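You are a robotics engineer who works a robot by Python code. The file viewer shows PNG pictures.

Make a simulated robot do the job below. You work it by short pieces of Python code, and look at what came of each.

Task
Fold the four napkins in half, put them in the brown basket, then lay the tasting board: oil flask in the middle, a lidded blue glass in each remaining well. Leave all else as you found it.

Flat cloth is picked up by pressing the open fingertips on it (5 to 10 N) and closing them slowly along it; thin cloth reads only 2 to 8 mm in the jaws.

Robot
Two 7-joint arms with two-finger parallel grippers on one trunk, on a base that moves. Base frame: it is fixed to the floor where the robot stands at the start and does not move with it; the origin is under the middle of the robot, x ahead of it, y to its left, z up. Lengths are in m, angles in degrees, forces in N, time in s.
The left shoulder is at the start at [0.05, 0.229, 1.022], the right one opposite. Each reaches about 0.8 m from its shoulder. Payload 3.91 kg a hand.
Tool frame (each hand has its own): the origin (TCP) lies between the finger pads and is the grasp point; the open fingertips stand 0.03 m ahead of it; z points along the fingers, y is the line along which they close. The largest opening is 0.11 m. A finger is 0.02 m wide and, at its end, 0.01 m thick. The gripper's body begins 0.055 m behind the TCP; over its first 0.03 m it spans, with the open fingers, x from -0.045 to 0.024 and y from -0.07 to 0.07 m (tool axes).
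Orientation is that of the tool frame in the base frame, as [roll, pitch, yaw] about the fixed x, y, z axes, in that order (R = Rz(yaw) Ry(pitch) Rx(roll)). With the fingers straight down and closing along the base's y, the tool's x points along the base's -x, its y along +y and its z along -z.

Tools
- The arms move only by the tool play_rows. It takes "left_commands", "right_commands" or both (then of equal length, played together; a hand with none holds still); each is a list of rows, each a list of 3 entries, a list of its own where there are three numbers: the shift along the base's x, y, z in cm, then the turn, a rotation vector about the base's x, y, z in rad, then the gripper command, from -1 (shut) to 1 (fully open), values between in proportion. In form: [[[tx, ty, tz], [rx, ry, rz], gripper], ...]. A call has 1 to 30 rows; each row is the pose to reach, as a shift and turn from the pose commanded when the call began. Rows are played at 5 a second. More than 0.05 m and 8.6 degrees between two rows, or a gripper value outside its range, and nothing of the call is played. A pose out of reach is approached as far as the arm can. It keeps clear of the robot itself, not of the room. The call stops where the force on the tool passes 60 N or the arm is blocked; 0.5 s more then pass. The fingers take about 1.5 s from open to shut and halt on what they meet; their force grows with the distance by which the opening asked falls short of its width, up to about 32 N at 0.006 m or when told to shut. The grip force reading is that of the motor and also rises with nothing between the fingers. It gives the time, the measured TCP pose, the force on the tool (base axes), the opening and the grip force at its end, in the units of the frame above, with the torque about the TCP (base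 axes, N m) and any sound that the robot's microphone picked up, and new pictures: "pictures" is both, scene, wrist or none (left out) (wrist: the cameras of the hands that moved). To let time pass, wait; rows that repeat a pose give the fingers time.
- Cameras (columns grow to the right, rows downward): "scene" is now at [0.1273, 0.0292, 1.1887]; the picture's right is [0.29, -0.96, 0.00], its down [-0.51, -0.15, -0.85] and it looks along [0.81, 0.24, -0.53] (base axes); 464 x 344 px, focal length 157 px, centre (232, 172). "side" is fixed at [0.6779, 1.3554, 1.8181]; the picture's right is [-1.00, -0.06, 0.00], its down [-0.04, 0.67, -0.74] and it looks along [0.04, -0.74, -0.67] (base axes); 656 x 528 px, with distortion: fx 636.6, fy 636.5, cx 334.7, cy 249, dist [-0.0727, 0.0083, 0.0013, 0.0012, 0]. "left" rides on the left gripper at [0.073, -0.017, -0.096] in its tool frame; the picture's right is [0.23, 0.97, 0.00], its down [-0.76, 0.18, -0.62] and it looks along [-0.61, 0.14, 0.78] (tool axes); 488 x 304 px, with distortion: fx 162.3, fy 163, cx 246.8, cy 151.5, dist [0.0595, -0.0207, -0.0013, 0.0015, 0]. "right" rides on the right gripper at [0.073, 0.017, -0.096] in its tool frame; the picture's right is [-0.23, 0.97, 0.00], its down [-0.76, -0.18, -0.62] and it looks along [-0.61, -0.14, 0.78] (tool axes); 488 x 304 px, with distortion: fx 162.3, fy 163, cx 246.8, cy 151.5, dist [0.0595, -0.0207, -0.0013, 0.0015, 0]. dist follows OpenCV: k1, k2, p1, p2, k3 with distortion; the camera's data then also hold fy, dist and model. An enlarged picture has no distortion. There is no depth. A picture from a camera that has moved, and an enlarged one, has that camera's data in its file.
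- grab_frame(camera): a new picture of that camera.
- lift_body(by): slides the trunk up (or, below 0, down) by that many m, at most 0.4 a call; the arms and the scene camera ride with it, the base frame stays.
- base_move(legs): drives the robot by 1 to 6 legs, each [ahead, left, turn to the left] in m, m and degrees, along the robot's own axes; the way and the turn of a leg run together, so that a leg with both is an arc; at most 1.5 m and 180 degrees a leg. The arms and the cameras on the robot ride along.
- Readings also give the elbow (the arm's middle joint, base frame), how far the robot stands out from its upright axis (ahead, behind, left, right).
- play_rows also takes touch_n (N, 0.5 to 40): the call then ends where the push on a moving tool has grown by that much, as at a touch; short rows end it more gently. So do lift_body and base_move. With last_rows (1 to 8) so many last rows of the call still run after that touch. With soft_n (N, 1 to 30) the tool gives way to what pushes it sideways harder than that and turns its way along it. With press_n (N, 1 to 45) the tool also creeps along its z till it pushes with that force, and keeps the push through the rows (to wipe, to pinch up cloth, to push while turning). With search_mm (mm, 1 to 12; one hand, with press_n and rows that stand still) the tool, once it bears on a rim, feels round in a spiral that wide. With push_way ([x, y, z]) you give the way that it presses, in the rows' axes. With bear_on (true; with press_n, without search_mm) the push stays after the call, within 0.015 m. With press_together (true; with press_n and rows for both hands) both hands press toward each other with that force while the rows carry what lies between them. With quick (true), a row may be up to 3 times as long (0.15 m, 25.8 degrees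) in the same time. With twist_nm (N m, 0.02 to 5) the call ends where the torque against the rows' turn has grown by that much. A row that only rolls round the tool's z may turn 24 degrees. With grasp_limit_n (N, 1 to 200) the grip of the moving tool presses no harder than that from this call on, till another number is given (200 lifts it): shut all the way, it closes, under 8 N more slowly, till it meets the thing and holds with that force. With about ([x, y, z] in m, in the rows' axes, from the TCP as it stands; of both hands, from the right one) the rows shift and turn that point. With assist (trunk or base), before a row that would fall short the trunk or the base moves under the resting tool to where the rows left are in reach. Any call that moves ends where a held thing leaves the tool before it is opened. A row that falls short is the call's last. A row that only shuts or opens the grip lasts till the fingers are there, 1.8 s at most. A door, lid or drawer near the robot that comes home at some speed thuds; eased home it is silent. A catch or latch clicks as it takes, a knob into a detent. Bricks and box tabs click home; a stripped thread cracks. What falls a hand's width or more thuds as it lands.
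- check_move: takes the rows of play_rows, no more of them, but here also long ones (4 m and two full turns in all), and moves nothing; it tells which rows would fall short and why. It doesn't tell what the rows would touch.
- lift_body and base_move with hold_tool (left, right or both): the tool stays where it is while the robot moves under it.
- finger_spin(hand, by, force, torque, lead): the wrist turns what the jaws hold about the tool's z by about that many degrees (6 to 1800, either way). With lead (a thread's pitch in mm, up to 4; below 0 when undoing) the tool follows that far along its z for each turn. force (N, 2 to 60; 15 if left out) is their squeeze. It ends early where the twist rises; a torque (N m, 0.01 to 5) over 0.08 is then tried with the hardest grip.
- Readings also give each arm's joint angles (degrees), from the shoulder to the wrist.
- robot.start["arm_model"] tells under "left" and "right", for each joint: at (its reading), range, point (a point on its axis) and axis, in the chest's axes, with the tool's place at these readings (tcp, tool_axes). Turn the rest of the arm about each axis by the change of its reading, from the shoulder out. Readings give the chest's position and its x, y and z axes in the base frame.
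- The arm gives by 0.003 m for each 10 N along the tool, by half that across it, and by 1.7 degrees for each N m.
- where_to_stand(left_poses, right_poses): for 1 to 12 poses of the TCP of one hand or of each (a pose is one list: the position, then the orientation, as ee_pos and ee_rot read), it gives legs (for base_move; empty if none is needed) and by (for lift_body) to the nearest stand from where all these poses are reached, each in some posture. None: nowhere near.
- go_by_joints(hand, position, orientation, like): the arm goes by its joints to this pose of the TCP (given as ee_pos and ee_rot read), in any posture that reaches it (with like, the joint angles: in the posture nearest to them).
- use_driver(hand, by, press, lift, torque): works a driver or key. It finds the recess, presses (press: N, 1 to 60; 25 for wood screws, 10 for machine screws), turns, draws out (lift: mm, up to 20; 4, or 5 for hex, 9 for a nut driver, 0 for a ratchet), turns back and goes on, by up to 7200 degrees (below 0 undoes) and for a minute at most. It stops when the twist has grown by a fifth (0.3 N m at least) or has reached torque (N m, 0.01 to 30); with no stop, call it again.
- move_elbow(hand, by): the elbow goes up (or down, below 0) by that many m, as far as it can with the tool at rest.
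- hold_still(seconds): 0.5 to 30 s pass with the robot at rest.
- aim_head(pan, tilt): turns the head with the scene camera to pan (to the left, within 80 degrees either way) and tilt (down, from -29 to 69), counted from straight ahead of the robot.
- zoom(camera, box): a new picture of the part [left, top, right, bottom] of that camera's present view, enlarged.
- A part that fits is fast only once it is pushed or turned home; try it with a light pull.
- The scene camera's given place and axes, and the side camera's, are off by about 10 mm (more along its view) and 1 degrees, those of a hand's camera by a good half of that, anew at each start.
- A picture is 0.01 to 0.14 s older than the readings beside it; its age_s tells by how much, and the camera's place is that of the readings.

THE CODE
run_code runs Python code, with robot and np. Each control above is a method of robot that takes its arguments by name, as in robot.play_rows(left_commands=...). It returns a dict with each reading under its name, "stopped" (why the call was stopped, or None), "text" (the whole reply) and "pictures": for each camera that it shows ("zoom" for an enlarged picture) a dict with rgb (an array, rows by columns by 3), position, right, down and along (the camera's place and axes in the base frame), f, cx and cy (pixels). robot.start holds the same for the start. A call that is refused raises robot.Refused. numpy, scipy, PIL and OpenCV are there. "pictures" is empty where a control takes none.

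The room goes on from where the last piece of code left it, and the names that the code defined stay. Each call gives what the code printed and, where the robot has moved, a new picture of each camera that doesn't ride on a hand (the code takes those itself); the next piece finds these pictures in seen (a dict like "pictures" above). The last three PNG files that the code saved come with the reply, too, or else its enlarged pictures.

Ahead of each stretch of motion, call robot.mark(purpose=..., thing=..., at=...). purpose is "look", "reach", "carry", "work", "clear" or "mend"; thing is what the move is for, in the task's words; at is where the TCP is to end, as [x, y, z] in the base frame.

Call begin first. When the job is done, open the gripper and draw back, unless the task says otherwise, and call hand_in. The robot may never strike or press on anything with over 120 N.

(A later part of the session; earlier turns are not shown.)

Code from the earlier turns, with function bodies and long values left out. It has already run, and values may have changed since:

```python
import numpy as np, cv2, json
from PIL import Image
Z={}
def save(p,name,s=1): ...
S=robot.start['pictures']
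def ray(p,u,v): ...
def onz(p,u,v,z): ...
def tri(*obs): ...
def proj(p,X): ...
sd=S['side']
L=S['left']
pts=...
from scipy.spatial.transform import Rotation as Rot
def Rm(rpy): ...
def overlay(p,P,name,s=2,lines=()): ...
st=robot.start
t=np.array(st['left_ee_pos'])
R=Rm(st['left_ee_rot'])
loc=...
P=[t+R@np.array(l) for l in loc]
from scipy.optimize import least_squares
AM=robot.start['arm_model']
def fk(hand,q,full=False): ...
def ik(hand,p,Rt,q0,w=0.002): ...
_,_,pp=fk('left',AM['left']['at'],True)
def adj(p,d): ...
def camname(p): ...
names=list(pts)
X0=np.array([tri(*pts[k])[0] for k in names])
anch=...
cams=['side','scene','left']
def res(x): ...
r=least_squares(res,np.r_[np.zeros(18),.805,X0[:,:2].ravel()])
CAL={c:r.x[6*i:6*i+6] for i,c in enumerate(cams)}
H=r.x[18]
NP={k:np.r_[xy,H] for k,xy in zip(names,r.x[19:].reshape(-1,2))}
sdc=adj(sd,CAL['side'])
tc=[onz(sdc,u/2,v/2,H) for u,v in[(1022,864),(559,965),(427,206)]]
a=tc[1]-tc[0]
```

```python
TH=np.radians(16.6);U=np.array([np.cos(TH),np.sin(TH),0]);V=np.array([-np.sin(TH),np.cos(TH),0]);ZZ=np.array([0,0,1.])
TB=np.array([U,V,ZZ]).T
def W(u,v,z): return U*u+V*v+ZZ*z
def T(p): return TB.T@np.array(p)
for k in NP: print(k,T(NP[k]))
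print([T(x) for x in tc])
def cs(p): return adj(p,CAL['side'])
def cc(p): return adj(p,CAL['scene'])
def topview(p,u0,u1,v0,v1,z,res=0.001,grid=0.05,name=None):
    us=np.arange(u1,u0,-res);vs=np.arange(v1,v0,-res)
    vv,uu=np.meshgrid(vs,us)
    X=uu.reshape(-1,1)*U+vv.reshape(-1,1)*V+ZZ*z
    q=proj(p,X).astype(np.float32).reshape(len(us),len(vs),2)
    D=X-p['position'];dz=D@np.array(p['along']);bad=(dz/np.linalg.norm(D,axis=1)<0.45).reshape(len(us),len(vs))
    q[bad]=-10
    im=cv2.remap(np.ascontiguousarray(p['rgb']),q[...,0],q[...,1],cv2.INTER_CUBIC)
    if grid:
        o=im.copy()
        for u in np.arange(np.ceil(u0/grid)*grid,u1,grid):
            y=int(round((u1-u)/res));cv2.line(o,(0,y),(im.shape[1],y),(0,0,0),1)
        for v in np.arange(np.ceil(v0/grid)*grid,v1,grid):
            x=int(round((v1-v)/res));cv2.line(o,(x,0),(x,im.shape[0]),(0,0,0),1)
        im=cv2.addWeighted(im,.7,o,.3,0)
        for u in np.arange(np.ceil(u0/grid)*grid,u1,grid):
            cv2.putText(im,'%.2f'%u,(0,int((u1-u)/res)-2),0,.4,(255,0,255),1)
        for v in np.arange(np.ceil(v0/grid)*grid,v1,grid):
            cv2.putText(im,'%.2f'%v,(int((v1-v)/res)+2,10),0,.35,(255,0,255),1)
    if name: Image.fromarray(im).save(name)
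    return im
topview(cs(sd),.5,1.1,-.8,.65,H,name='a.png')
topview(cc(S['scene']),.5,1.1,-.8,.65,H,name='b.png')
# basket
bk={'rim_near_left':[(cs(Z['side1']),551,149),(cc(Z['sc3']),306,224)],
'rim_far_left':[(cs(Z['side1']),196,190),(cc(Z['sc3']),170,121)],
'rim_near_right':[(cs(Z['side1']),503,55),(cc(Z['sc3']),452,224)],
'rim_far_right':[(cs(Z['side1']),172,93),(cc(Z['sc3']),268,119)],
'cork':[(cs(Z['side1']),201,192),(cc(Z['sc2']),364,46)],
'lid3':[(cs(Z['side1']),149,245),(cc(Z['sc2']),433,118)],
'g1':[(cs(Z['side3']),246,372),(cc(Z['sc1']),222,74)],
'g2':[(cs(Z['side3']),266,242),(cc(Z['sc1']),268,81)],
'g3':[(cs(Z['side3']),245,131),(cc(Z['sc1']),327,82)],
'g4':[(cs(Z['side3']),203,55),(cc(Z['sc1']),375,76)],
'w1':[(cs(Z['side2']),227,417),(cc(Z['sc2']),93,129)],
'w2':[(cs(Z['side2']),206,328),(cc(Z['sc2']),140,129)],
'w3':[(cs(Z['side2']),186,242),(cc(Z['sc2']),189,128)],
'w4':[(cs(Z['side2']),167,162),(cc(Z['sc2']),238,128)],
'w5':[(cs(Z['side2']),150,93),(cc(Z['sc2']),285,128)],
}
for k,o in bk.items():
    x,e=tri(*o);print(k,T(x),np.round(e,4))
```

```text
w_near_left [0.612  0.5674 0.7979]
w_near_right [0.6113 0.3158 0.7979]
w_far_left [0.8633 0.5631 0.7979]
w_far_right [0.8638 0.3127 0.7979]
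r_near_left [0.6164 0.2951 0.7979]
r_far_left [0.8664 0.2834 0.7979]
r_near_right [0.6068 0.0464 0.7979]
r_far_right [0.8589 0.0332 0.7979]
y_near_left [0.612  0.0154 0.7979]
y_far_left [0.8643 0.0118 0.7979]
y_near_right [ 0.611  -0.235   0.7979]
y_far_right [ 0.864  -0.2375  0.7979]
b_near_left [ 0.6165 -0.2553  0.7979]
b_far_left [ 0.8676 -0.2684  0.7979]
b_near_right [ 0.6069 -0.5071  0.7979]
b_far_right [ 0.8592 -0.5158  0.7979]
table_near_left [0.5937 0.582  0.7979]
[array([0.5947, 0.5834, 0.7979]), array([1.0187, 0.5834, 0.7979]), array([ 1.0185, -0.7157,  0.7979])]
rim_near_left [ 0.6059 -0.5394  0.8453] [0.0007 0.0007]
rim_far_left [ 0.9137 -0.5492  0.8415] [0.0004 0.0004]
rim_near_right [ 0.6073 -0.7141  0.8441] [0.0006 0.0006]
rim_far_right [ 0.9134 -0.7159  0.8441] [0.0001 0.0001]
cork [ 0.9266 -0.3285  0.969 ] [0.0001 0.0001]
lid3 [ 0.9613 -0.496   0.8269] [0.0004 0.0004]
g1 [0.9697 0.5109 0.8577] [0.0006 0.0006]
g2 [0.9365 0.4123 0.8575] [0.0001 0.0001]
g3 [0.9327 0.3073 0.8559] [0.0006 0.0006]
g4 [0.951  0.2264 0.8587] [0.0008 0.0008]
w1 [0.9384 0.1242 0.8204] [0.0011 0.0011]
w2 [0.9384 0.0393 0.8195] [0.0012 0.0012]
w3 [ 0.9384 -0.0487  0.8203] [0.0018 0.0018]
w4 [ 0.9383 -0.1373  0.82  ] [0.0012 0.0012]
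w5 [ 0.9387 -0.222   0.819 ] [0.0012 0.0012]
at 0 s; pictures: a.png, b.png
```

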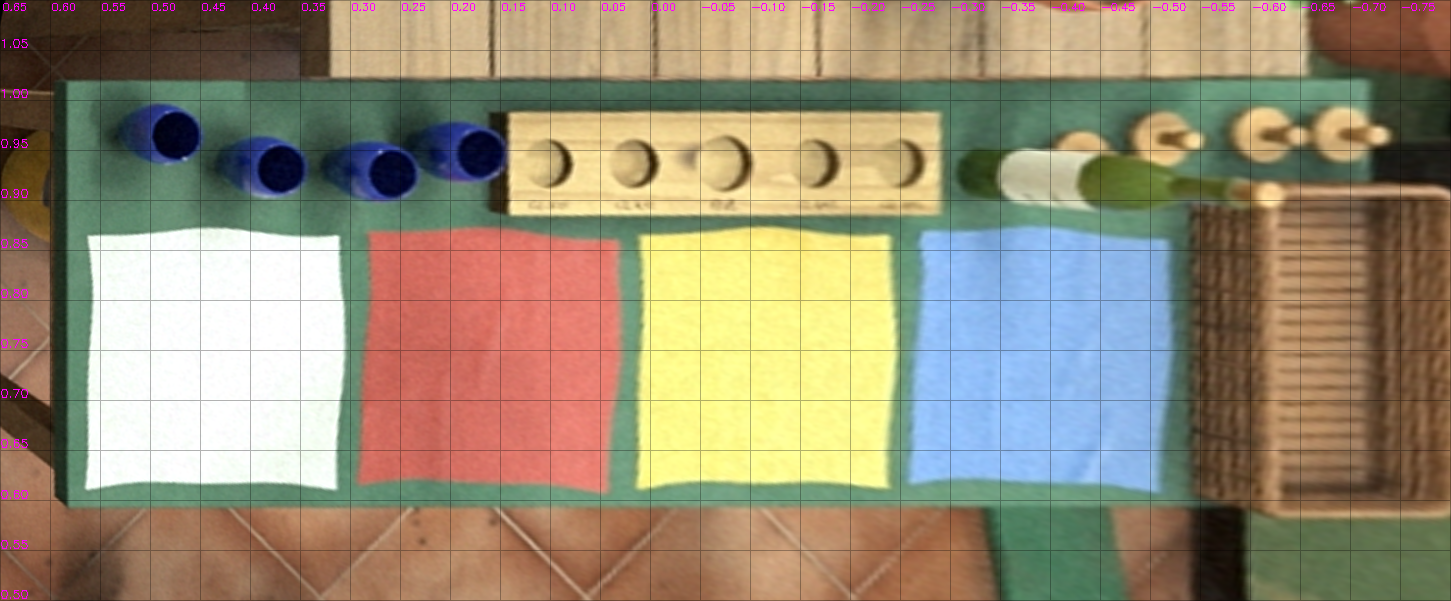

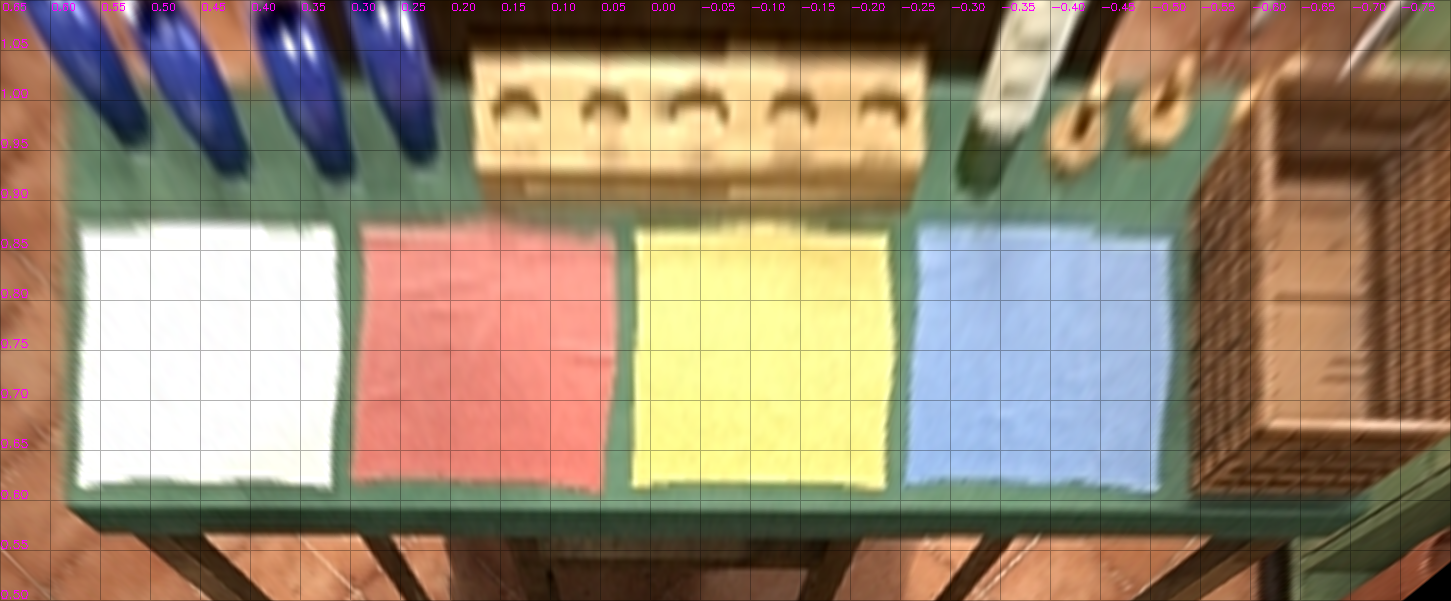

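```python
def Rz(a): return Rot.from_euler('z',a,degrees=True).as_matrix()
def toolR(xdir,tilt=0,pitch=0):
    """fingers down; tool x points to table-frame azimuth xdir (deg, 0=far, 90=left); tilt about tool x; pitch about tool y"""
    R0=np.array([[1,0,0],[0,-1,0],[0,0,-1.]])
    return TB@Rz(xdir)@R0@Rot.from_euler('x',tilt,degrees=True).as_matrix()@Rot.from_euler('y',pitch,degrees=True).as_matrix()
print(T(toolR(90,-30)[:,2]),T(toolR(0,-30)[:,2]))
def ikw(hand,p,R,stand,hz,q0):
    u,v,hd=stand;Rb=TB@Rz(hd);o=W(u,v,hz)
    q,e,ea=ik(hand,Rb.T@(p-o),Rb.T@R,q0)
    el=fk(hand,q,True)[2][3]
    return q,round(e,4),round(ea,1),T(Rb@el+o)
qL0=[90,50,-70,80,-70,90,100];qR0=[60,60,60,80,-70,90,-60]
print(fk('right',qR0,True))
for hz in(1.1,1.18):
  for (st_,vc) in(((.28,.305,0),.44),((.28,.305,0),.165)):
    for (u,z,tl) in((.738,.83,0),(.80,.98,0),(.68,.84,-35)):
        a=ikw('left',W(u,vc+.105,z),toolR(90,tl),st_,hz,qL0);b=ikw('right',W(u,vc-.105,z),toolR(90,tl),st_,hz,AM['right']['at'][:6]+[-70])
        print(hz,vc,u,z,tl,np.round(a[0]),a[1:],np.round(b[0]),b[1:])
for y in(.08,.12,.16):
    o,d=ray(cs(Z['legs']),357,346);print('knee',o+d*(y+.06-o[1])/d[1])
print('toe',onz(cs(Z['legs']),372,470,0.02),onz(cs(Z['legs']),500,490,0.0))
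for u,v in[(150,286),(339,287)]: print('leg',T(onz(cc(S['scene']),u,v,0)))
for u,v in[(215,270),(278,269)]: print('bucket',T(onz(cc(S['scene']),u,v,0)))
```

```text
[ 0.5   -0.    -0.866] [-0.    -0.5   -0.866]
(array([ 0.2027, -0.5995,  0.2771]), array([[-0.8019,  0.0954,  0.5897],
       [ 0.2705, -0.8223,  0.5009],
       [ 0.5327,  0.5611,  0.6336]]), array([[ 0.05  , -0.1646,  0.    ],
       [ 0.05  , -0.229 ,  0.    ],
       [ 0.0903, -0.3096, -0.0232],
       [ 0.1763, -0.5061, -0.0613],
       [ 0.1557, -0.5771,  0.0032],
       [ 0.0907, -0.6947,  0.1567],
       [ 0.1231, -0.6672,  0.1916]]))
1.1 0.44 0.738 0.83 0 [  76.   51.  -86.  102. -100.   85.  141.] (np.float64(0.0), np.float64(0.0), array([0.5336, 0.7633, 1.0504])) [-66. 147.  57. 115. -80.  51. -16.] (np.float64(0.1392), np.float64(13.3), array([ 0.5803, -0.0789,  1.1994]))
1.1 0.44 0.8 0.98 0 [ 94.  43. -83.  85. -88. 100. 133.] (np.float64(0.0), np.float64(0.0), array([0.5695, 0.7309, 1.1183])) [-66. 147.  74. 102. -72.  69. -24.] (np.float64(0.1225), np.float64(14.0), array([ 0.5793, -0.0768,  1.2048]))
1.1 0.44 0.68 0.84 -35 [  57.   68.  -79.  137. -147.   73.  165.] (np.float64(0.0), np.float64(0.0), array([0.443 , 0.8148, 1.0302])) [ -66.  147.   56.  133. -127.   57.   20.] (np.float64(0.1246), np.float64(12.3), array([ 0.5803, -0.079 ,  1.1992]))
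1.1 0.165 0.738 0.83 0 [ 80.   7. -91.  80. -99.  86. 164.] (np.float64(0.0), np.float64(0.0), array([0.6353, 0.5514, 1.0455])) [-59. 147.  29. 102. -66.  47. -45.] (np.float64(0.0), np.float64(0.0), array([ 0.5669, -0.0847,  1.2206]))
1.1 0.165 0.8 0.98 0 [ 97.   1. -88.  62. -85.  96. 151.] (np.float64(0.0), np.float64(0.0), array([0.6379, 0.5213, 1.1391])) [-52. 147.  42.  85. -55.  71. -57.] (np.float64(0.0), np.float64(0.0), array([ 0.5485, -0.0817,  1.2544]))
1.1 0.165 0.68 0.84 -35 [  51.    8.  -77.  112. -162.  108.  172.] (np.float64(0.0), np.float64(0.0), array([0.5742, 0.558 , 0.9095])) [ -66.  121.   37.  137. -147.   58.    9.] (np.float64(0.0), np.float64(0.0), array([ 0.4928, -0.1828,  1.1549]))
1.18 0.44 0.738 0.83 0 [  68.   48.  -89.   96. -107.   76.  139.] (np.float64(0.0), np.float64(0.0), array([0.5344, 0.7525, 1.0965])) [-66. 147.  47. 117. -85.  42. -15.] (np.float64(0.1757), np.float64(14.3), array([ 0.5803, -0.0805,  1.2767]))
1.18 0.44 0.8 0.98 0 [ 86.  44. -85.  87. -93.  92. 133.] (np.float64(0.0), np.float64(0.0), array([0.5667, 0.7345, 1.1632])) [-66. 147.  64. 106. -75.  59. -24.] (np.float64(0.1363), np.float64(14.3), array([ 0.58  , -0.0778,  1.2817]))
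1.18 0.44 0.68 0.84 -35 [  44.   64.  -80.  128. -161.   66.  167.] (np.float64(0.0), np.float64(0.0), array([0.4387, 0.804 , 1.0716])) [ -66.  147.   45.  133. -137.   49.   26.] (np.float64(0.1627), np.float64(14.2), array([ 0.5803, -0.081 ,  1.276 ]))
1.18 0.165 0.738 0.83 0 [  71.    5.  -94.   74. -107.   80.  161.] (np.float64(0.0), np.float64(0.0), array([0.6236, 0.5417, 1.0788])) [-66. 147.  26. 102. -73.  37. -42.] (np.float64(0.0262), np.float64(1.9), array([ 0.5791, -0.0857,  1.2712]))
1.18 0.165 0.8 0.98 0 [ 89.   2. -90.  64. -91.  89. 152.] (np.float64(0.0), np.float64(0.0), array([0.6404, 0.5248, 1.1736])) [-60. 147.  40.  87. -60.  62. -55.] (np.float64(0.0), np.float64(0.0), array([ 0.569 , -0.0821,  1.3   ]))
1.18 0.165 0.68 0.84 -35 [  47.   10.  -82.  105. -164.   96.  172.] (np.float64(0.0081), np.float64(2.9), array([0.5579, 0.5702, 0.9721])) [ -66.  147.   16.  128. -164.   48.   44.] (np.float64(0.0109), np.float64(1.9), array([ 0.5781, -0.0882,  1.2695]))
knee [0.1392 0.14   0.3434]
knee [0.1568 0.18   0.3918]
knee [0.1745 0.22   0.4402]
toe [0.0433 0.1345 0.02  ] [-0.1665  0.147   0.    ]
leg [0.6083 0.5525 0.    ]
leg [ 0.6026 -0.6907  0.    ]
bucket [0.7077 0.1302 0.    ]
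bucket [ 0.7141 -0.3205  0.    ]
at 0 s; pictures: none, as the robot has not moved
```

```python
qL0=[80,45,-85,85,-95,90,130];qR0=[80,45,-85,85,-95,90,-50]
def pr(a): return str(np.round(a[0]).astype(int))+' e=%.3f %.1f '%(a[1],a[2])+str(np.round(a[3],2))
for hz in(1.14,):
  for (st_,vc) in(((.24,.32,0),.44),((.24,.32,0),.165)):
    for (u,z,tl) in((.738,.83,0),(.81,.98,-10),(.70,.84,-30)):
        a=ikw('left',W(u,vc+.105,z),toolR(90,tl),st_,hz,qL0);b=ikw('right',W(u,vc-.105,z),toolR(90,tl),st_,hz,qR0)
        print(hz,vc,u,z,tl,pr(a),'|',pr(b))
print()
for st_ in((.32,-.42,-30),(.32,-.47,-20),(.32,-.55,0)):
    for (v,z,tl) in((-.69,.98,-10),(-.575,.86,-30)):
        a=ikw('left',W(.865,v,z),toolR(0,tl),st_,1.14,qL0[:6]+[60]);b=ikw('right',W(.655,v,z),toolR(0,tl),st_,1.14,qR0[:6]+[0])
        print(st_,v,z,tl,pr(a),'|',pr(b))
```

```text
1.14 0.44 0.738 0.83 0 [  73   43  -88   89 -102   81  137] e=0.000 0.0 [0.52 0.75 1.07] | [  75    6  -89   69 -104   84  -26] e=0.000 0.0 [0.59 0.08 1.06]
1.14 0.44 0.81 0.98 -10 [ 88  39 -82  82 -99  89 132] e=0.000 0.0 [0.54 0.73 1.13] | [  90    3  -85   61 -101   89  -33] e=0.000 0.0 [0.6  0.09 1.14]
1.14 0.44 0.7 0.84 -30 [  63   57  -86  119 -140   69  161] e=0.000 0.0 [0.45 0.8  1.06] | [  68   14  -91  100 -142   87   -1] e=0.000 0.0 [0.57 0.04 1.02]
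1.14 0.165 0.738 0.83 0 [  75    0  -90   63 -104   84  154] e=0.000 0.0 [0.59 0.53 1.06] | [  73   47  -88   89 -101   80  -48] e=0.000 0.0 [ 0.51 -0.12  1.08]
1.14 0.165 0.81 0.98 -10 [  91   -3  -85   54 -101   89  147] e=0.000 0.0 [0.6  0.51 1.15] | [ 88  43 -82  81 -99  89 -52] e=0.000 0.0 [ 0.53 -0.11  1.13]
1.14 0.165 0.7 0.84 -30 [  59    7  -82   95 -150   92  172] e=0.000 0.0 [0.56 0.57 0.98] | [  64   63  -86  119 -138   64  -23] e=0.000 0.0 [ 0.43 -0.18  1.07]

(0.32, -0.42, -30) -0.69 0.98 -10 [ 89   9 -81  52 -94  87  73] e=0.000 0.0 [ 0.76 -0.38  1.14] | [ 90  23 -85 104 -95 103  50] e=0.000 0.0 [ 0.45 -0.88  1.14]
(0.32, -0.42, -30) -0.575 0.86 -30 [ 67  41 -77  88 -98  58  72] e=0.000 0.0 [ 0.77 -0.2   1.05] | [  75   -5  -97   92 -117  113   67] e=0.000 0.0 [ 0.53 -0.75  1.06]
(0.32, -0.47, -20) -0.69 0.98 -10 [ 89   2 -81  50 -93  87  68] e=0.000 0.0 [ 0.73 -0.39  1.14] | [ 90  28 -85 113 -92 104  64] e=0.000 0.0 [ 0.51 -0.92  1.14]
(0.32, -0.47, -20) -0.575 0.86 -30 [ 68  34 -77  83 -96  60  64] e=0.000 0.0 [ 0.73 -0.21  1.04] | [  74   -3  -97   94 -112  115   78] e=0.000 0.0 [ 0.58 -0.77  1.05]
(0.32, -0.55, 0) -0.69 0.98 -10 [ 90 -19 -80  31 -92  87  50] e=0.000 0.0 [ 0.66 -0.44  1.14] | [ 92  38 -86 126 -86 103  88] e=0.000 0.0 [ 0.63 -0.96  1.15]
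(0.32, -0.55, 0) -0.575 0.86 -30 [ 70  14 -77  66 -90  66  45] e=0.000 0.0 [ 0.66 -0.26  1.04] | [  75    4  -96   98 -103  115   97] e=0.000 0.0 [ 0.67 -0.78  1.06]
at 0 s; pictures: none, as the robot has not moved
```

```python
Z['lft']=robot.zoom(camera='scene',box=[0,140,160,300])['pictures']['zoom']
x,e=tri((cc(S['scene']),45,233),(adj(L,CAL['left']),933/2,195/2));print(T(x),e)
```

```text
[1.0197 1.6838 0.0016] [0.00451756105647622, 0.004517561056475682]
at 0 s; pictures: 011_zoom.png
```

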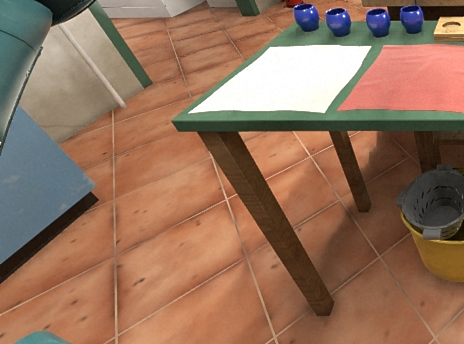

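```python
ST=dict(robot.start)
def upd(r,show=True):
    global ST
    for k,v in r.items():
        if k not in('pictures',): ST[k]=v
    if show: brief(r)
    return r
def brief(r):
    s='t=%.1f stop=%s'%(r.get('time',-1),r.get('stopped'))
    for h in('left','right'):
        if h+'_ee_pos' in r:
            s+='\n %s T=%s F=%s gap=%.4f gf=%.1f q=%s'%(h,np.round(T(r[h+'_ee_pos']),4),np.round(T(r[h+'_wrist_force']),1),r[h+'_finger_gap'],r[h+'_gripper_force'],np.round(r[h+'_joint angles']).astype(int))
    print(s)
    for ln in r.get('text','').split('\n'):
        key=ln.split(':')[0]
        if key.startswith(('left_','right_','time','trunk travel','robot x','stands out','chest','head pan')): continue
        if ln.strip(): print('  >',ln)
def base_pose():
    x,y,h=ST['robot x, y, heading'];t=T([x,y,0]);return np.array([t[0],t[1],h-16.6])
def leg(frm,to):
    d=Rz(-frm[2])[:2,:2]@(np.array(to[:2])-frm[:2]);a=np.radians(to[2]-frm[2])
    if abs(a)>1e-6:
        Vm=np.array([[np.sin(a),-(1-np.cos(a))],[1-np.cos(a),np.sin(a)]])/a;d=np.linalg.solve(Vm,d)
    return [float(d[0]),float(d[1]),float(np.degrees(a))]
def drive(u,v,h,**k):
    l=leg(base_pose(),[u,v,h]);print('leg',np.round(l,3))
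    r=upd(robot.base_move(legs=[l],**k));print('base',base_pose(),'chest',ST['chest position']);return r
robot.mark(purpose='reach',thing='white napkin',at=list(W(.738,.545,.90)))
upd(robot.lift_body(by=0.12),False)
r=drive(.24,.29,0)
print(r['text'])
```

```text
leg [ 0.197  0.323 16.4  ]
t=5.5 stop=None
 left T=[0.7445 0.5813 1.1963] F=[ 0.4 -0.2  0. ] gap=0.1099 gf=0.1 q=[ 118   44  -89   73  -76  115 -147]
 right T=[ 0.5941 -0.1331  1.1162] F=[-0.5  0.1 -0.4] gap=0.1099 gf=0.1 q=[   1  118   10  107  -60   91 -160]
base [ 0.2431  0.2932 -0.7   ] chest [0.1515, 0.3474, 1.1416]
time: 5.5
left_ee_pos: [0.5474, 0.7698, 1.1963]
left_ee_rot: [179.8, -0.1, -163.8]
left_wrist_force: [0.4, -0.1, 0.0]
left_ft_torque: [0.02, 0.05, -0.01]
left_finger_gap: 0.1099
left_gripper_force: 0.1
left_joint angles: [118.1, 43.9, -89.0, 73.4, -75.5, 115.3, -146.6]
left_elbow: [0.285, 0.831, 1.2539]
right_ee_pos: [0.6074, 0.0422, 1.1162]
right_ee_rot: [179.6, 0.2, -164.5]
right_wrist_force: [-0.5, 0.0, -0.4]
right_ft_torque: [0.0, -0.06, 0.0]
right_finger_gap: 0.1099
right_gripper_force: 0.1
right_joint angles: [0.9, 118.1, 9.5, 106.9, -59.8, 90.7, -160.5]
right_elbow: [0.3521, -0.116, 1.2909]
trunk travel left (down, up): [-0.362, 0.141]
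robot x, y, heading: [0.1492, 0.3504, 15.9]
stands out: [0.54, 0.3, 0.49, 0.57]
chest position: [0.1515, 0.3474, 1.1416]
chest axes: [[0.9628, 0.2701, 0.0003], [-0.2701, 0.9628, 0.0004], [-0.0001, -0.0005, 1.0]]
head pan, tilt: [16.6, 32.2]
at 6 s; pictures: scene, side
```

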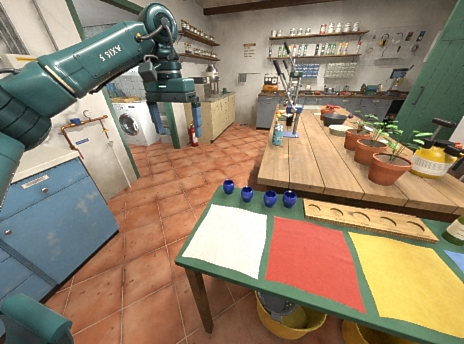

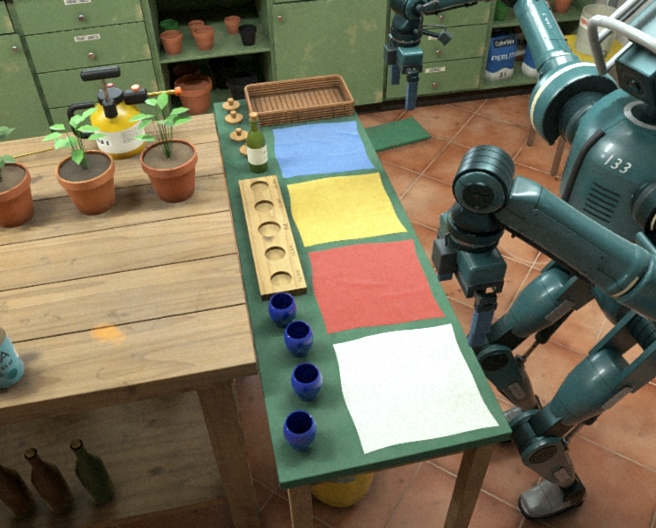

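```python
robot.mark(purpose='look',thing='napkins',at=list(ST['left_ee_pos']))
r=upd(robot.aim_head(pan=0,tilt=45),False)
scA=r['pictures']['scene'];print({a:v for a,v in scA.items() if a!='rgb'})
Z['A1']=robot.zoom(camera='scene',box=[130,100,290,220])['pictures']['zoom']
Z['A2']=robot.zoom(camera='scene',box=[250,100,430,235])['pictures']['zoom']
Z['legs2']=robot.zoom(camera='side',box=[440,300,656,528])['pictures']['zoom']
def quad(n): return [NP[n+'_'+c] for c in('near_left','near_right','far_right','far_left','near_left')]
overlay(cc(Z['A1']),[],'a.png',2,[quad('w'),quad('r')]);overlay(cc(Z['A2']),[],'b.png',2,[quad('y'),quad('r')]);save(Z['legs2'],'c.png')
```

```text
{'position': array([0.2686, 0.3808, 1.2865]), 'right': array([ 0.2699, -0.9629,  0.    ]), 'down': array([-0.6802, -0.1907, -0.7078]), 'along': array([ 0.6815,  0.191 , -0.7065]), 'f': 156.6, 'cx': 232.0, 'cy': 172.0, 'age_s': 0.09}
at 7 s; pictures: scene, side, a.png, b.png, c.png
```

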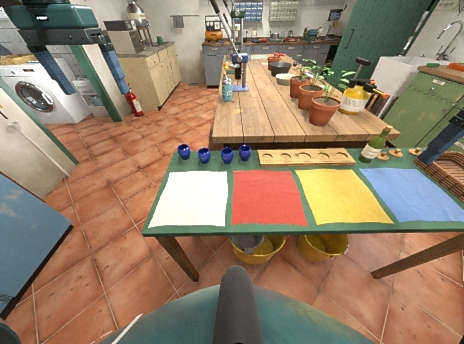

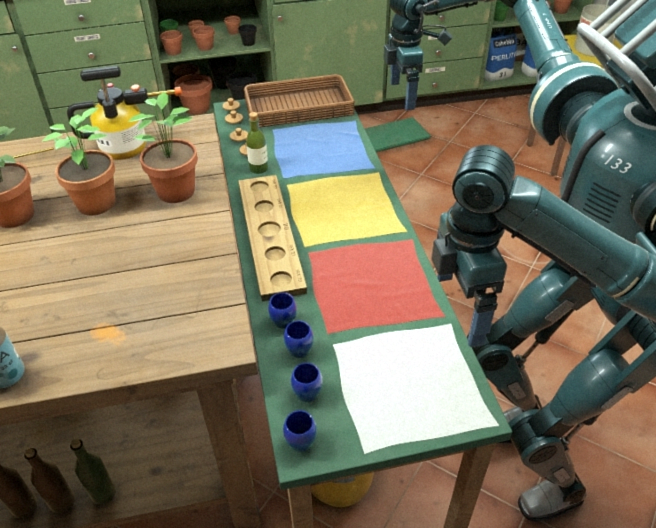

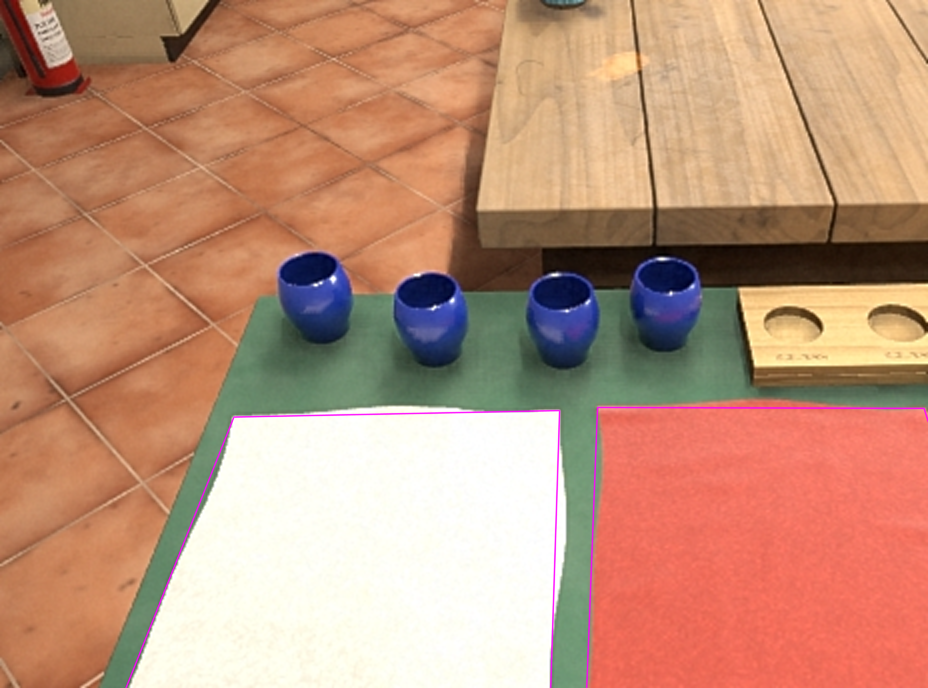

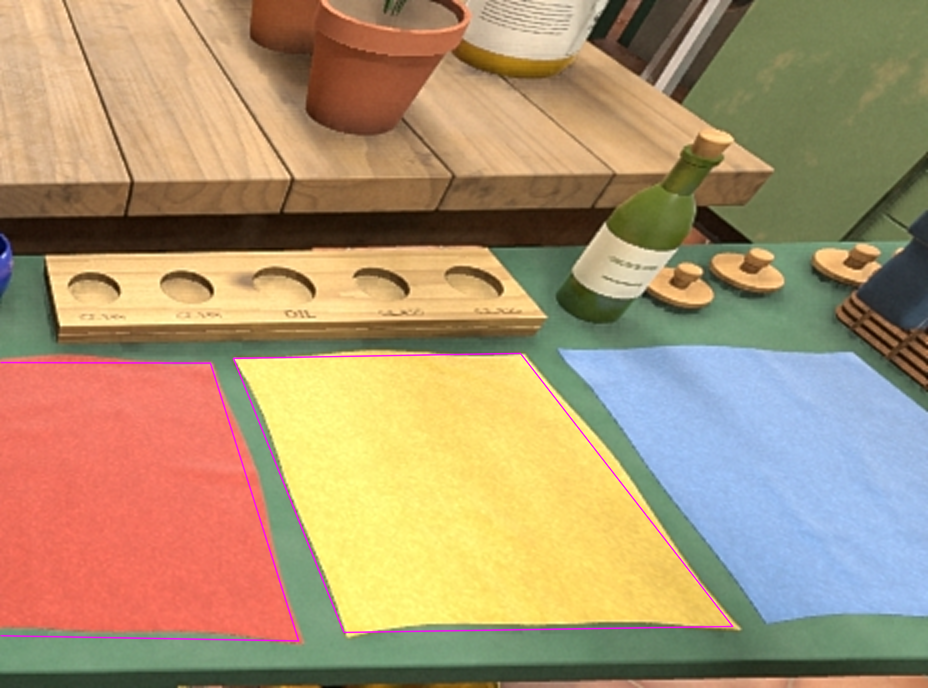

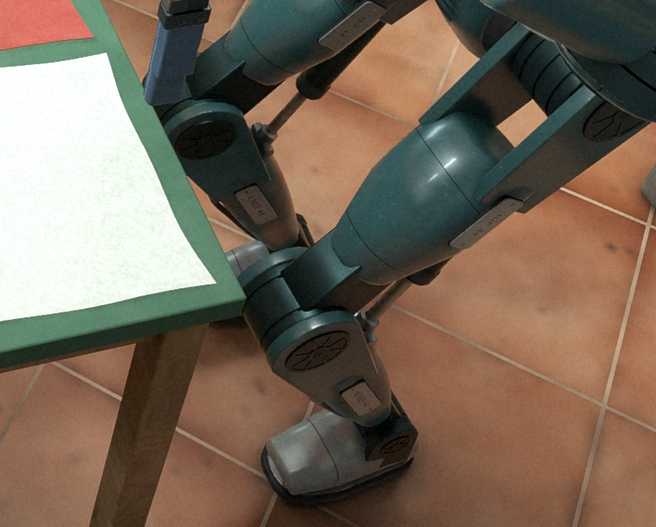

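```python
def chest():
    return np.array(ST['chest position']),np.array(ST['chest axes']).T
def ikn(hand,p,R,q0):
    o,Rb=chest();return ik(hand,Rb.T@(p-o),Rb.T@R,q0)
def jpath(hand,q1,n=11):
    o,Rb=chest();q0=np.array(ST[hand+'_joint angles'])
    for s in np.linspace(0,1,n):
        t_,R_,pp=fk(hand,q0+(q1-q0)*s,True)
        print('%.1f'%s,np.round(T(Rb@t_+o),3),np.round(T(Rb@R_[:,2]),2),'elbow',np.round(T(Rb@pp[3]+o),2))
def rpy(R): return list(Rot.from_matrix(R).as_euler('xyz',degrees=True))
pL=W(.738,.54,.94);pR=W(.738,.328,.94)
qL,e,ea=ikn('left',pL,toolR(90),qL0);print(qL,e);jpath('left',qL)
qR,e,ea=ikn('right',pR,toolR(90),[85,15,-80,70,-95,90,-35]);print(qR,e);jpath('right',qR)
```

```text
[ 83.2712  50.2709 -82.862   95.4283 -94.0914  92.3479 135.7222] 1.740246350774819e-06
0.0 [0.745 0.582 1.196] [-0.  0. -1.] elbow [0.51 0.72 1.25]
0.1 [0.752 0.579 1.169] [-0.    0.01 -1.  ] elbow [0.52 0.72 1.24]
0.2 [0.757 0.575 1.142] [-0.01  0.02 -1.  ] elbow [0.52 0.72 1.23]
0.3 [0.76  0.572 1.115] [-0.01  0.02 -1.  ] elbow [0.52 0.72 1.21]
0.4 [0.762 0.568 1.088] [-0.01  0.03 -1.  ] elbow [0.52 0.73 1.2 ]
0.5 [0.762 0.564 1.062] [-0.01  0.03 -1.  ] elbow [0.52 0.73 1.18]
0.6 [0.76  0.56  1.036] [-0.01  0.03 -1.  ] elbow [0.52 0.73 1.17]
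0.7 [0.757 0.555 1.011] [-0.    0.02 -1.  ] elbow [0.52 0.73 1.16]
0.8 [0.752 0.551 0.987] [-0.    0.02 -1.  ] elbow [0.52 0.74 1.14]
0.9 [0.746 0.545 0.963] [-0.    0.01 -1.  ] elbow [0.52 0.74 1.13]
1.0 [0.738 0.54  0.94 ] [ 0. -0. -1.] elbow [0.51 0.74 1.12]
[ 84.6342   2.6533 -84.2439  70.6234 -96.8799  93.393  -23.4246] 1.0719976854708828e-06
0.0 [ 0.595 -0.132  1.116] [ 0.    0.01 -1.  ] elbow [ 0.3  -0.21  1.29]
0.1 [ 0.596 -0.164  1.079] [ 0.05  0.16 -0.99] elbow [ 0.29 -0.24  1.23]
0.2 [ 0.607 -0.171  1.031] [ 0.06  0.3  -0.95] elbow [ 0.3  -0.25  1.17]
0.3 [ 0.628 -0.15   0.981] [ 0.05  0.42 -0.91] elbow [ 0.32 -0.25  1.11]
0.4 [ 0.658 -0.104  0.939] [ 0.    0.51 -0.86] elbow [ 0.36 -0.23  1.06]
0.5 [ 0.689 -0.038  0.91 ] [-0.07  0.55 -0.83] elbow [ 0.41 -0.2   1.03]
0.6 [0.716 0.041 0.898] [-0.14  0.54 -0.83] elbow [ 0.46 -0.17  1.02]
0.7 [0.734 0.123 0.898] [-0.2   0.47 -0.86] elbow [ 0.52 -0.12  1.02]
0.8 [0.742 0.201 0.908] [-0.21  0.35 -0.91] elbow [ 0.56 -0.06  1.04]
0.9 [0.741 0.27  0.922] [-0.15  0.18 -0.97] elbow [ 0.59 -0.    1.07]
1.0 [0.738 0.328 0.94 ] [-0.  0. -1.] elbow [0.6  0.06 1.11]
at 7 s; pictures: none, as the robot has not moved
```

```python
pL=W(.738,.54,.96);pR=W(.738,.328,.96)
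qL,e,ea=ikn('left',pL,toolR(90),qL);qR,e,ea=ikn('right',pR,toolR(90),qR)
robot.mark(purpose='reach',thing='white napkin',at=list(W(.738,.54,.83)))
r=upd(robot.go_by_joints(hand='left',position=list(pL),orientation=rpy(toolR(90)),like=list(qL)))
robot.mark(purpose='reach',thing='white napkin',at=list(W(.738,.328,.83)))
r=upd(robot.go_by_joints(hand='right',position=list(pR),orientation=rpy(toolR(90)),like=list(qR)))
def grab(c): return robot.grab_frame(camera=c)['pictures'][c]
def zoom(c,b): return robot.zoom(camera=c,box=b)['pictures']['zoom']
hl=grab('left');hr=grab('right')
overlay(adj(hl,CAL['left']),[],'a.png',2,[quad('w'),quad('r')]);overlay(hr,[],'b.png',2,[quad('w'),quad('r')])
```

```text
t=12.6 stop=None
 left T=[0.7378 0.5405 0.9602] F=[-0.1  0.1  0. ] gap=0.1099 gf=0.1 q=[ 85  50 -81  96 -93  95 136]
 right T=[ 0.5947 -0.1323  1.1162] F=[0.  0.  0.2] gap=0.1099 gf=0.1 q=[   1  118   10  107  -60   91 -160]
t=16.8 stop=None
 left T=[0.7377 0.5403 0.96  ] F=[0.1 0.4 0. ] gap=0.1099 gf=0.0 q=[ 84  50 -81  96 -93  95 136]
 right T=[0.7379 0.3285 0.9597] F=[-0.1 -0.4 -0.1] gap=0.1099 gf=0.0 q=[ 86   2 -83  71 -96  95 -23]
at 17 s; pictures: scene, side, a.png, b.png
```

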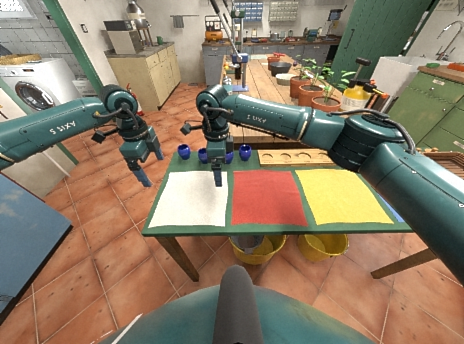

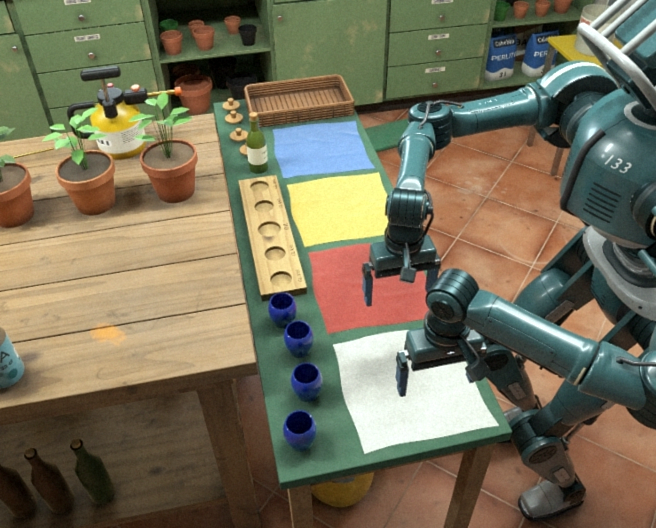

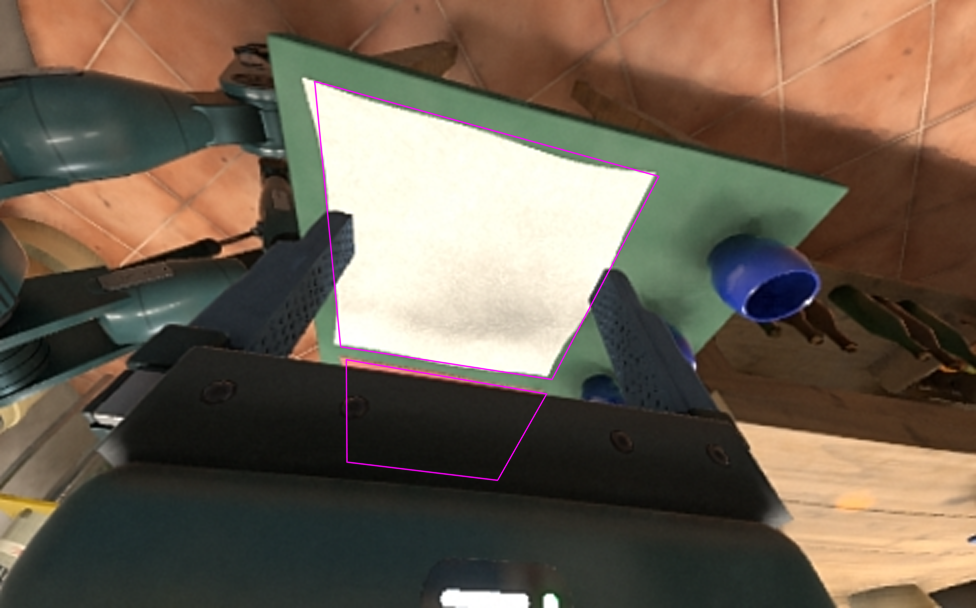

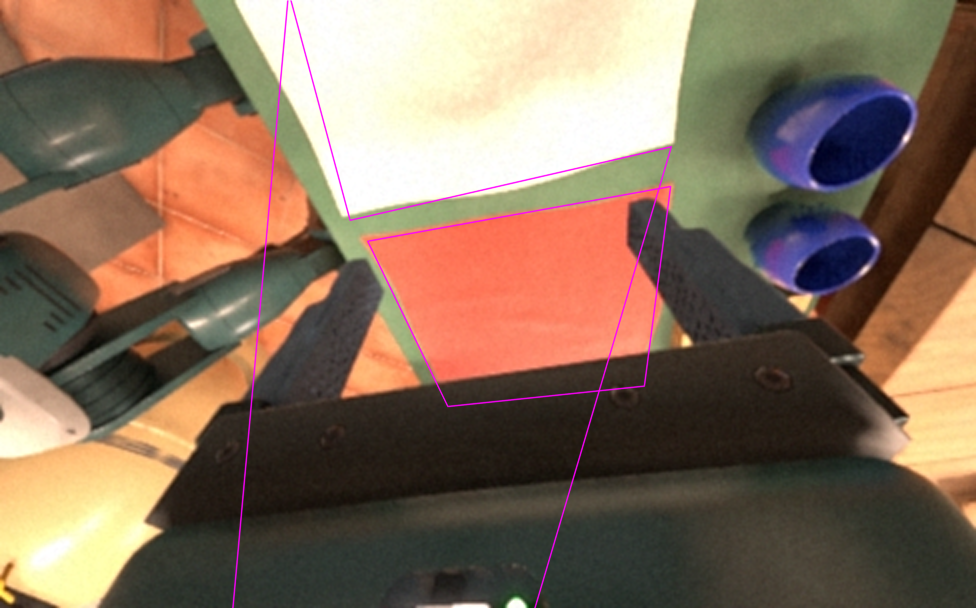

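```python
from scipy.spatial.transform import Slerp
from scipy.interpolate import PchipInterpolator
GR={'left':1.0,'right':1.0}
def G(gap): return float(np.clip(gap/0.055-1,-1,1))
def cur(h): return np.array(ST[h+'_ee_pos']),Rm(ST[h+'_ee_rot'])
def mkrows(h,poses):
    p0,R0=cur(h)
    return [[[float(x) for x in (p-p0)*100],[float(x) for x in Rot.from_matrix(R@R0.T).as_rotvec()],float(np.clip(g,-1,1))] for p,R,g in poses]
def ease(n,a=0.3):
    # trapezoid-like smooth time law, n rows, ends at 1
    t=(np.arange(n)+.5)/n;v=np.minimum(1,np.minimum(t,1-t)/a);v=np.sin(v*np.pi/2);s=np.cumsum(v);return s/s[-1]
def spline(h,way,n,knots=None,a=0.3):
    """way: list of (pos,R,g) after the present pose; returns n poses"""
    p0,R0=cur(h);P=np.array([p0]+[w[0] for w in way]);Rs=[R0]+[w[1] for w in way];g=[GR[h]]+[w[2] for w in way]
    if knots is None:
        d=np.maximum(np.linalg.norm(np.diff(P,axis=0),axis=1),[Rot.from_matrix(b@a_.T).magnitude()*0.25 for a_,b in zip(Rs,Rs[1:])])+1e-5
        knots=np.r_[0,np.cumsum(d)]/d.sum()
    s=np.clip(ease(n,a),0,knots[-1])
    Pt=PchipInterpolator(knots,P@TB)(s)@TB.T
    Rt=Slerp(knots,Rot.from_matrix(np.array(Rs)))(s).as_matrix();gt=np.interp(s,knots,g)
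    return list(zip(Pt,Rt,gt))
def play(left=None,right=None,check=False,show=True,**k):
    a={}
    if left is not None: a['left_commands']=mkrows('left',left)
    if right is not None: a['right_commands']=mkrows('right',right)
    if check:
        r=robot.check_move(**a);print(r['text']);return r
    r=upd(robot.play_rows(**a,**k),show)
    if left is not None: GR['left']=left[-1][2]
    if right is not None: GR['right']=right[-1][2]
    return r
def still(h,gs):
    p,R=cur(h);return [(p,R,g) for g in gs]
R90=toolR(90)
g=G(.06)
robot.mark(purpose='reach',thing='white napkin',at=list(W(.736,.541,.833)))
r=play(spline('left',[(W(.736,.541,.85),R90,g)],7),spline('right',[(W(.737,.328,.85),R90,g)],7))
r=play(still('left',[g]*9),still('right',[g]*9),press_n=7,pictures='wrist')
save(r['pictures']['left'],'a.png',2);save(r['pictures']['right'],'b.png',2)
```

```text
t=18.7 stop=None
 left T=[0.7365 0.5411 0.8495] F=[0.3 0.2 0. ] gap=0.0602 gf=0.0 q=[  73   49  -85   92 -101   83  135]
 right T=[0.7374 0.3276 0.8502] F=[-0.5 -0.6  0.1] gap=0.0602 gf=0.1 q=[  77    2  -90   67 -102   85  -25]
  > left joints allow a turn about the tool's z of: [300.0, -40.0]
  > right joints allow a turn about the tool's z of: [200.0, -140.0]
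t=20.8 stop=None
 left T=[0.7363 0.5404 0.83  ] F=[-1.4 -0.4  8.5] gap=0.0602 gf=0.1 q=[  71   48  -86   91 -103   81  134]
 right T=[0.7374 0.328  0.8342] F=[ 0.6 -1.   7. ] gap=0.0602 gf=0.0 q=[  75    1  -90   65 -103   84  -26]
  > left joints allow a turn about the tool's z of: [300.0, -40.0]
  > right joints allow a turn about the tool's z of: [200.0, -140.0]
at 21 s; pictures: scene, side, a.png, b.png
```

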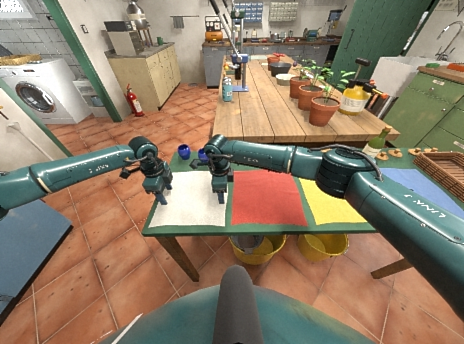

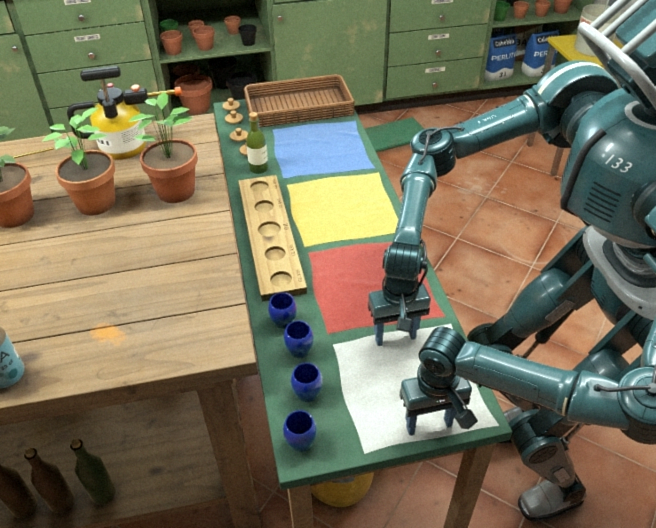

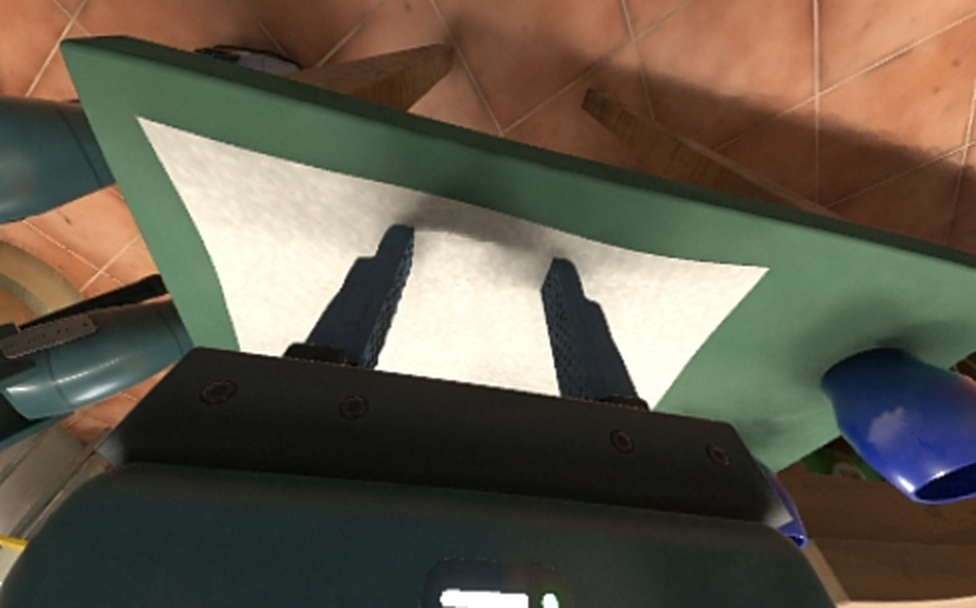

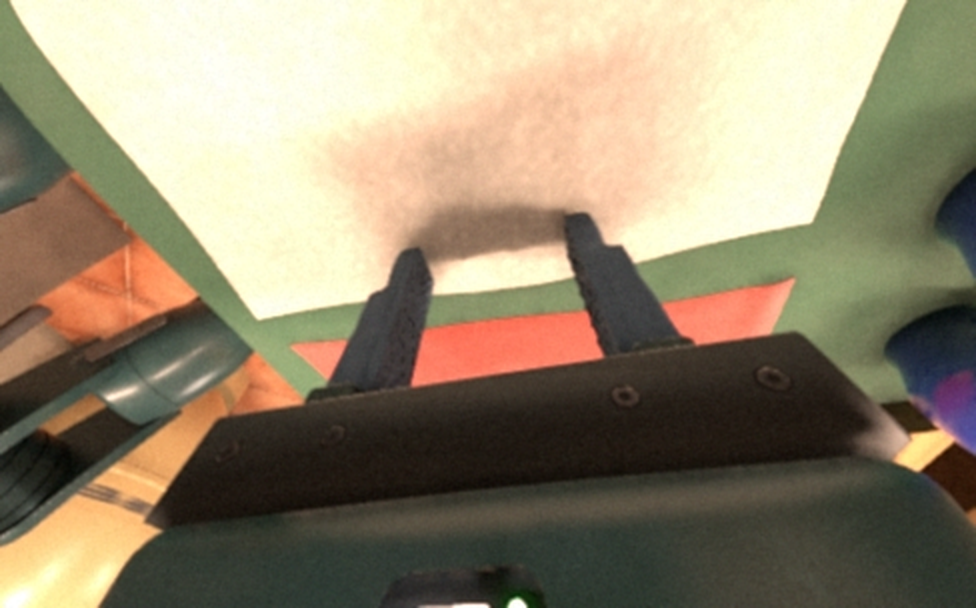

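```python
hl=r['pictures']['left'];hr=r['pictures']['right']
for p,z,px in((adj(hl,CAL['left']),.80,[(136,117),(414,227),(553,258),(769,268)]),(hr,.804,[(258,320),(420,248),(566,215),(814,222)])):
    q=np.array([T(onz(p,u/2,v/2,z)) for u,v in px]);print(q[:,:2].round(4).tolist(),'mid napkin',(q[0,0]+q[3,0])/2,'mid fingers',(q[1,0]+q[2,0])/2)
gs=list(np.linspace(g,-1,13)[1:])+[-1,-1]
robot.mark(purpose='work',thing='white napkin',at=list(W(.737,.541,.83)))
r=play(still('left',gs),still('right',gs),press_n=7,pictures='wrist')
save(r['pictures']['left'],'a.png',2);save(r['pictures']['right'],'b.png',2)
save(zoom('scene',[130,140,250,240]),'c.png',2)
```

```text
[[0.6054, 0.5665], [0.6999, 0.5482], [0.7627, 0.5472], [0.8595, 0.5632]] mid napkin 0.732433509930436 mid fingers 0.7313169034102287
[[0.6134, 0.3198], [0.7072, 0.3407], [0.7698, 0.3415], [0.8643, 0.3154]] mid napkin 0.738859885739642 mid fingers 0.7385119831270954
t=30.8 stop=None
 left T=[0.7368 0.5403 0.8301] F=[-0.6 -0.3  7. ] gap=0.0070 gf=13.4 q=[  71   48  -86   91 -103   81  134]
 right T=[0.7359 0.3289 0.8344] F=[-2.1 -0.   7.1] gap=0.0079 gf=15.0 q=[  75    1  -90   66 -103   83  -26]
  > left joints allow a turn about the tool's z of: [300.0, -40.0]
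  > right joints allow a turn about the tool's z of: [200.0, -140.0]
at 31 s; pictures: scene, side, a.png, b.png, c.png
```

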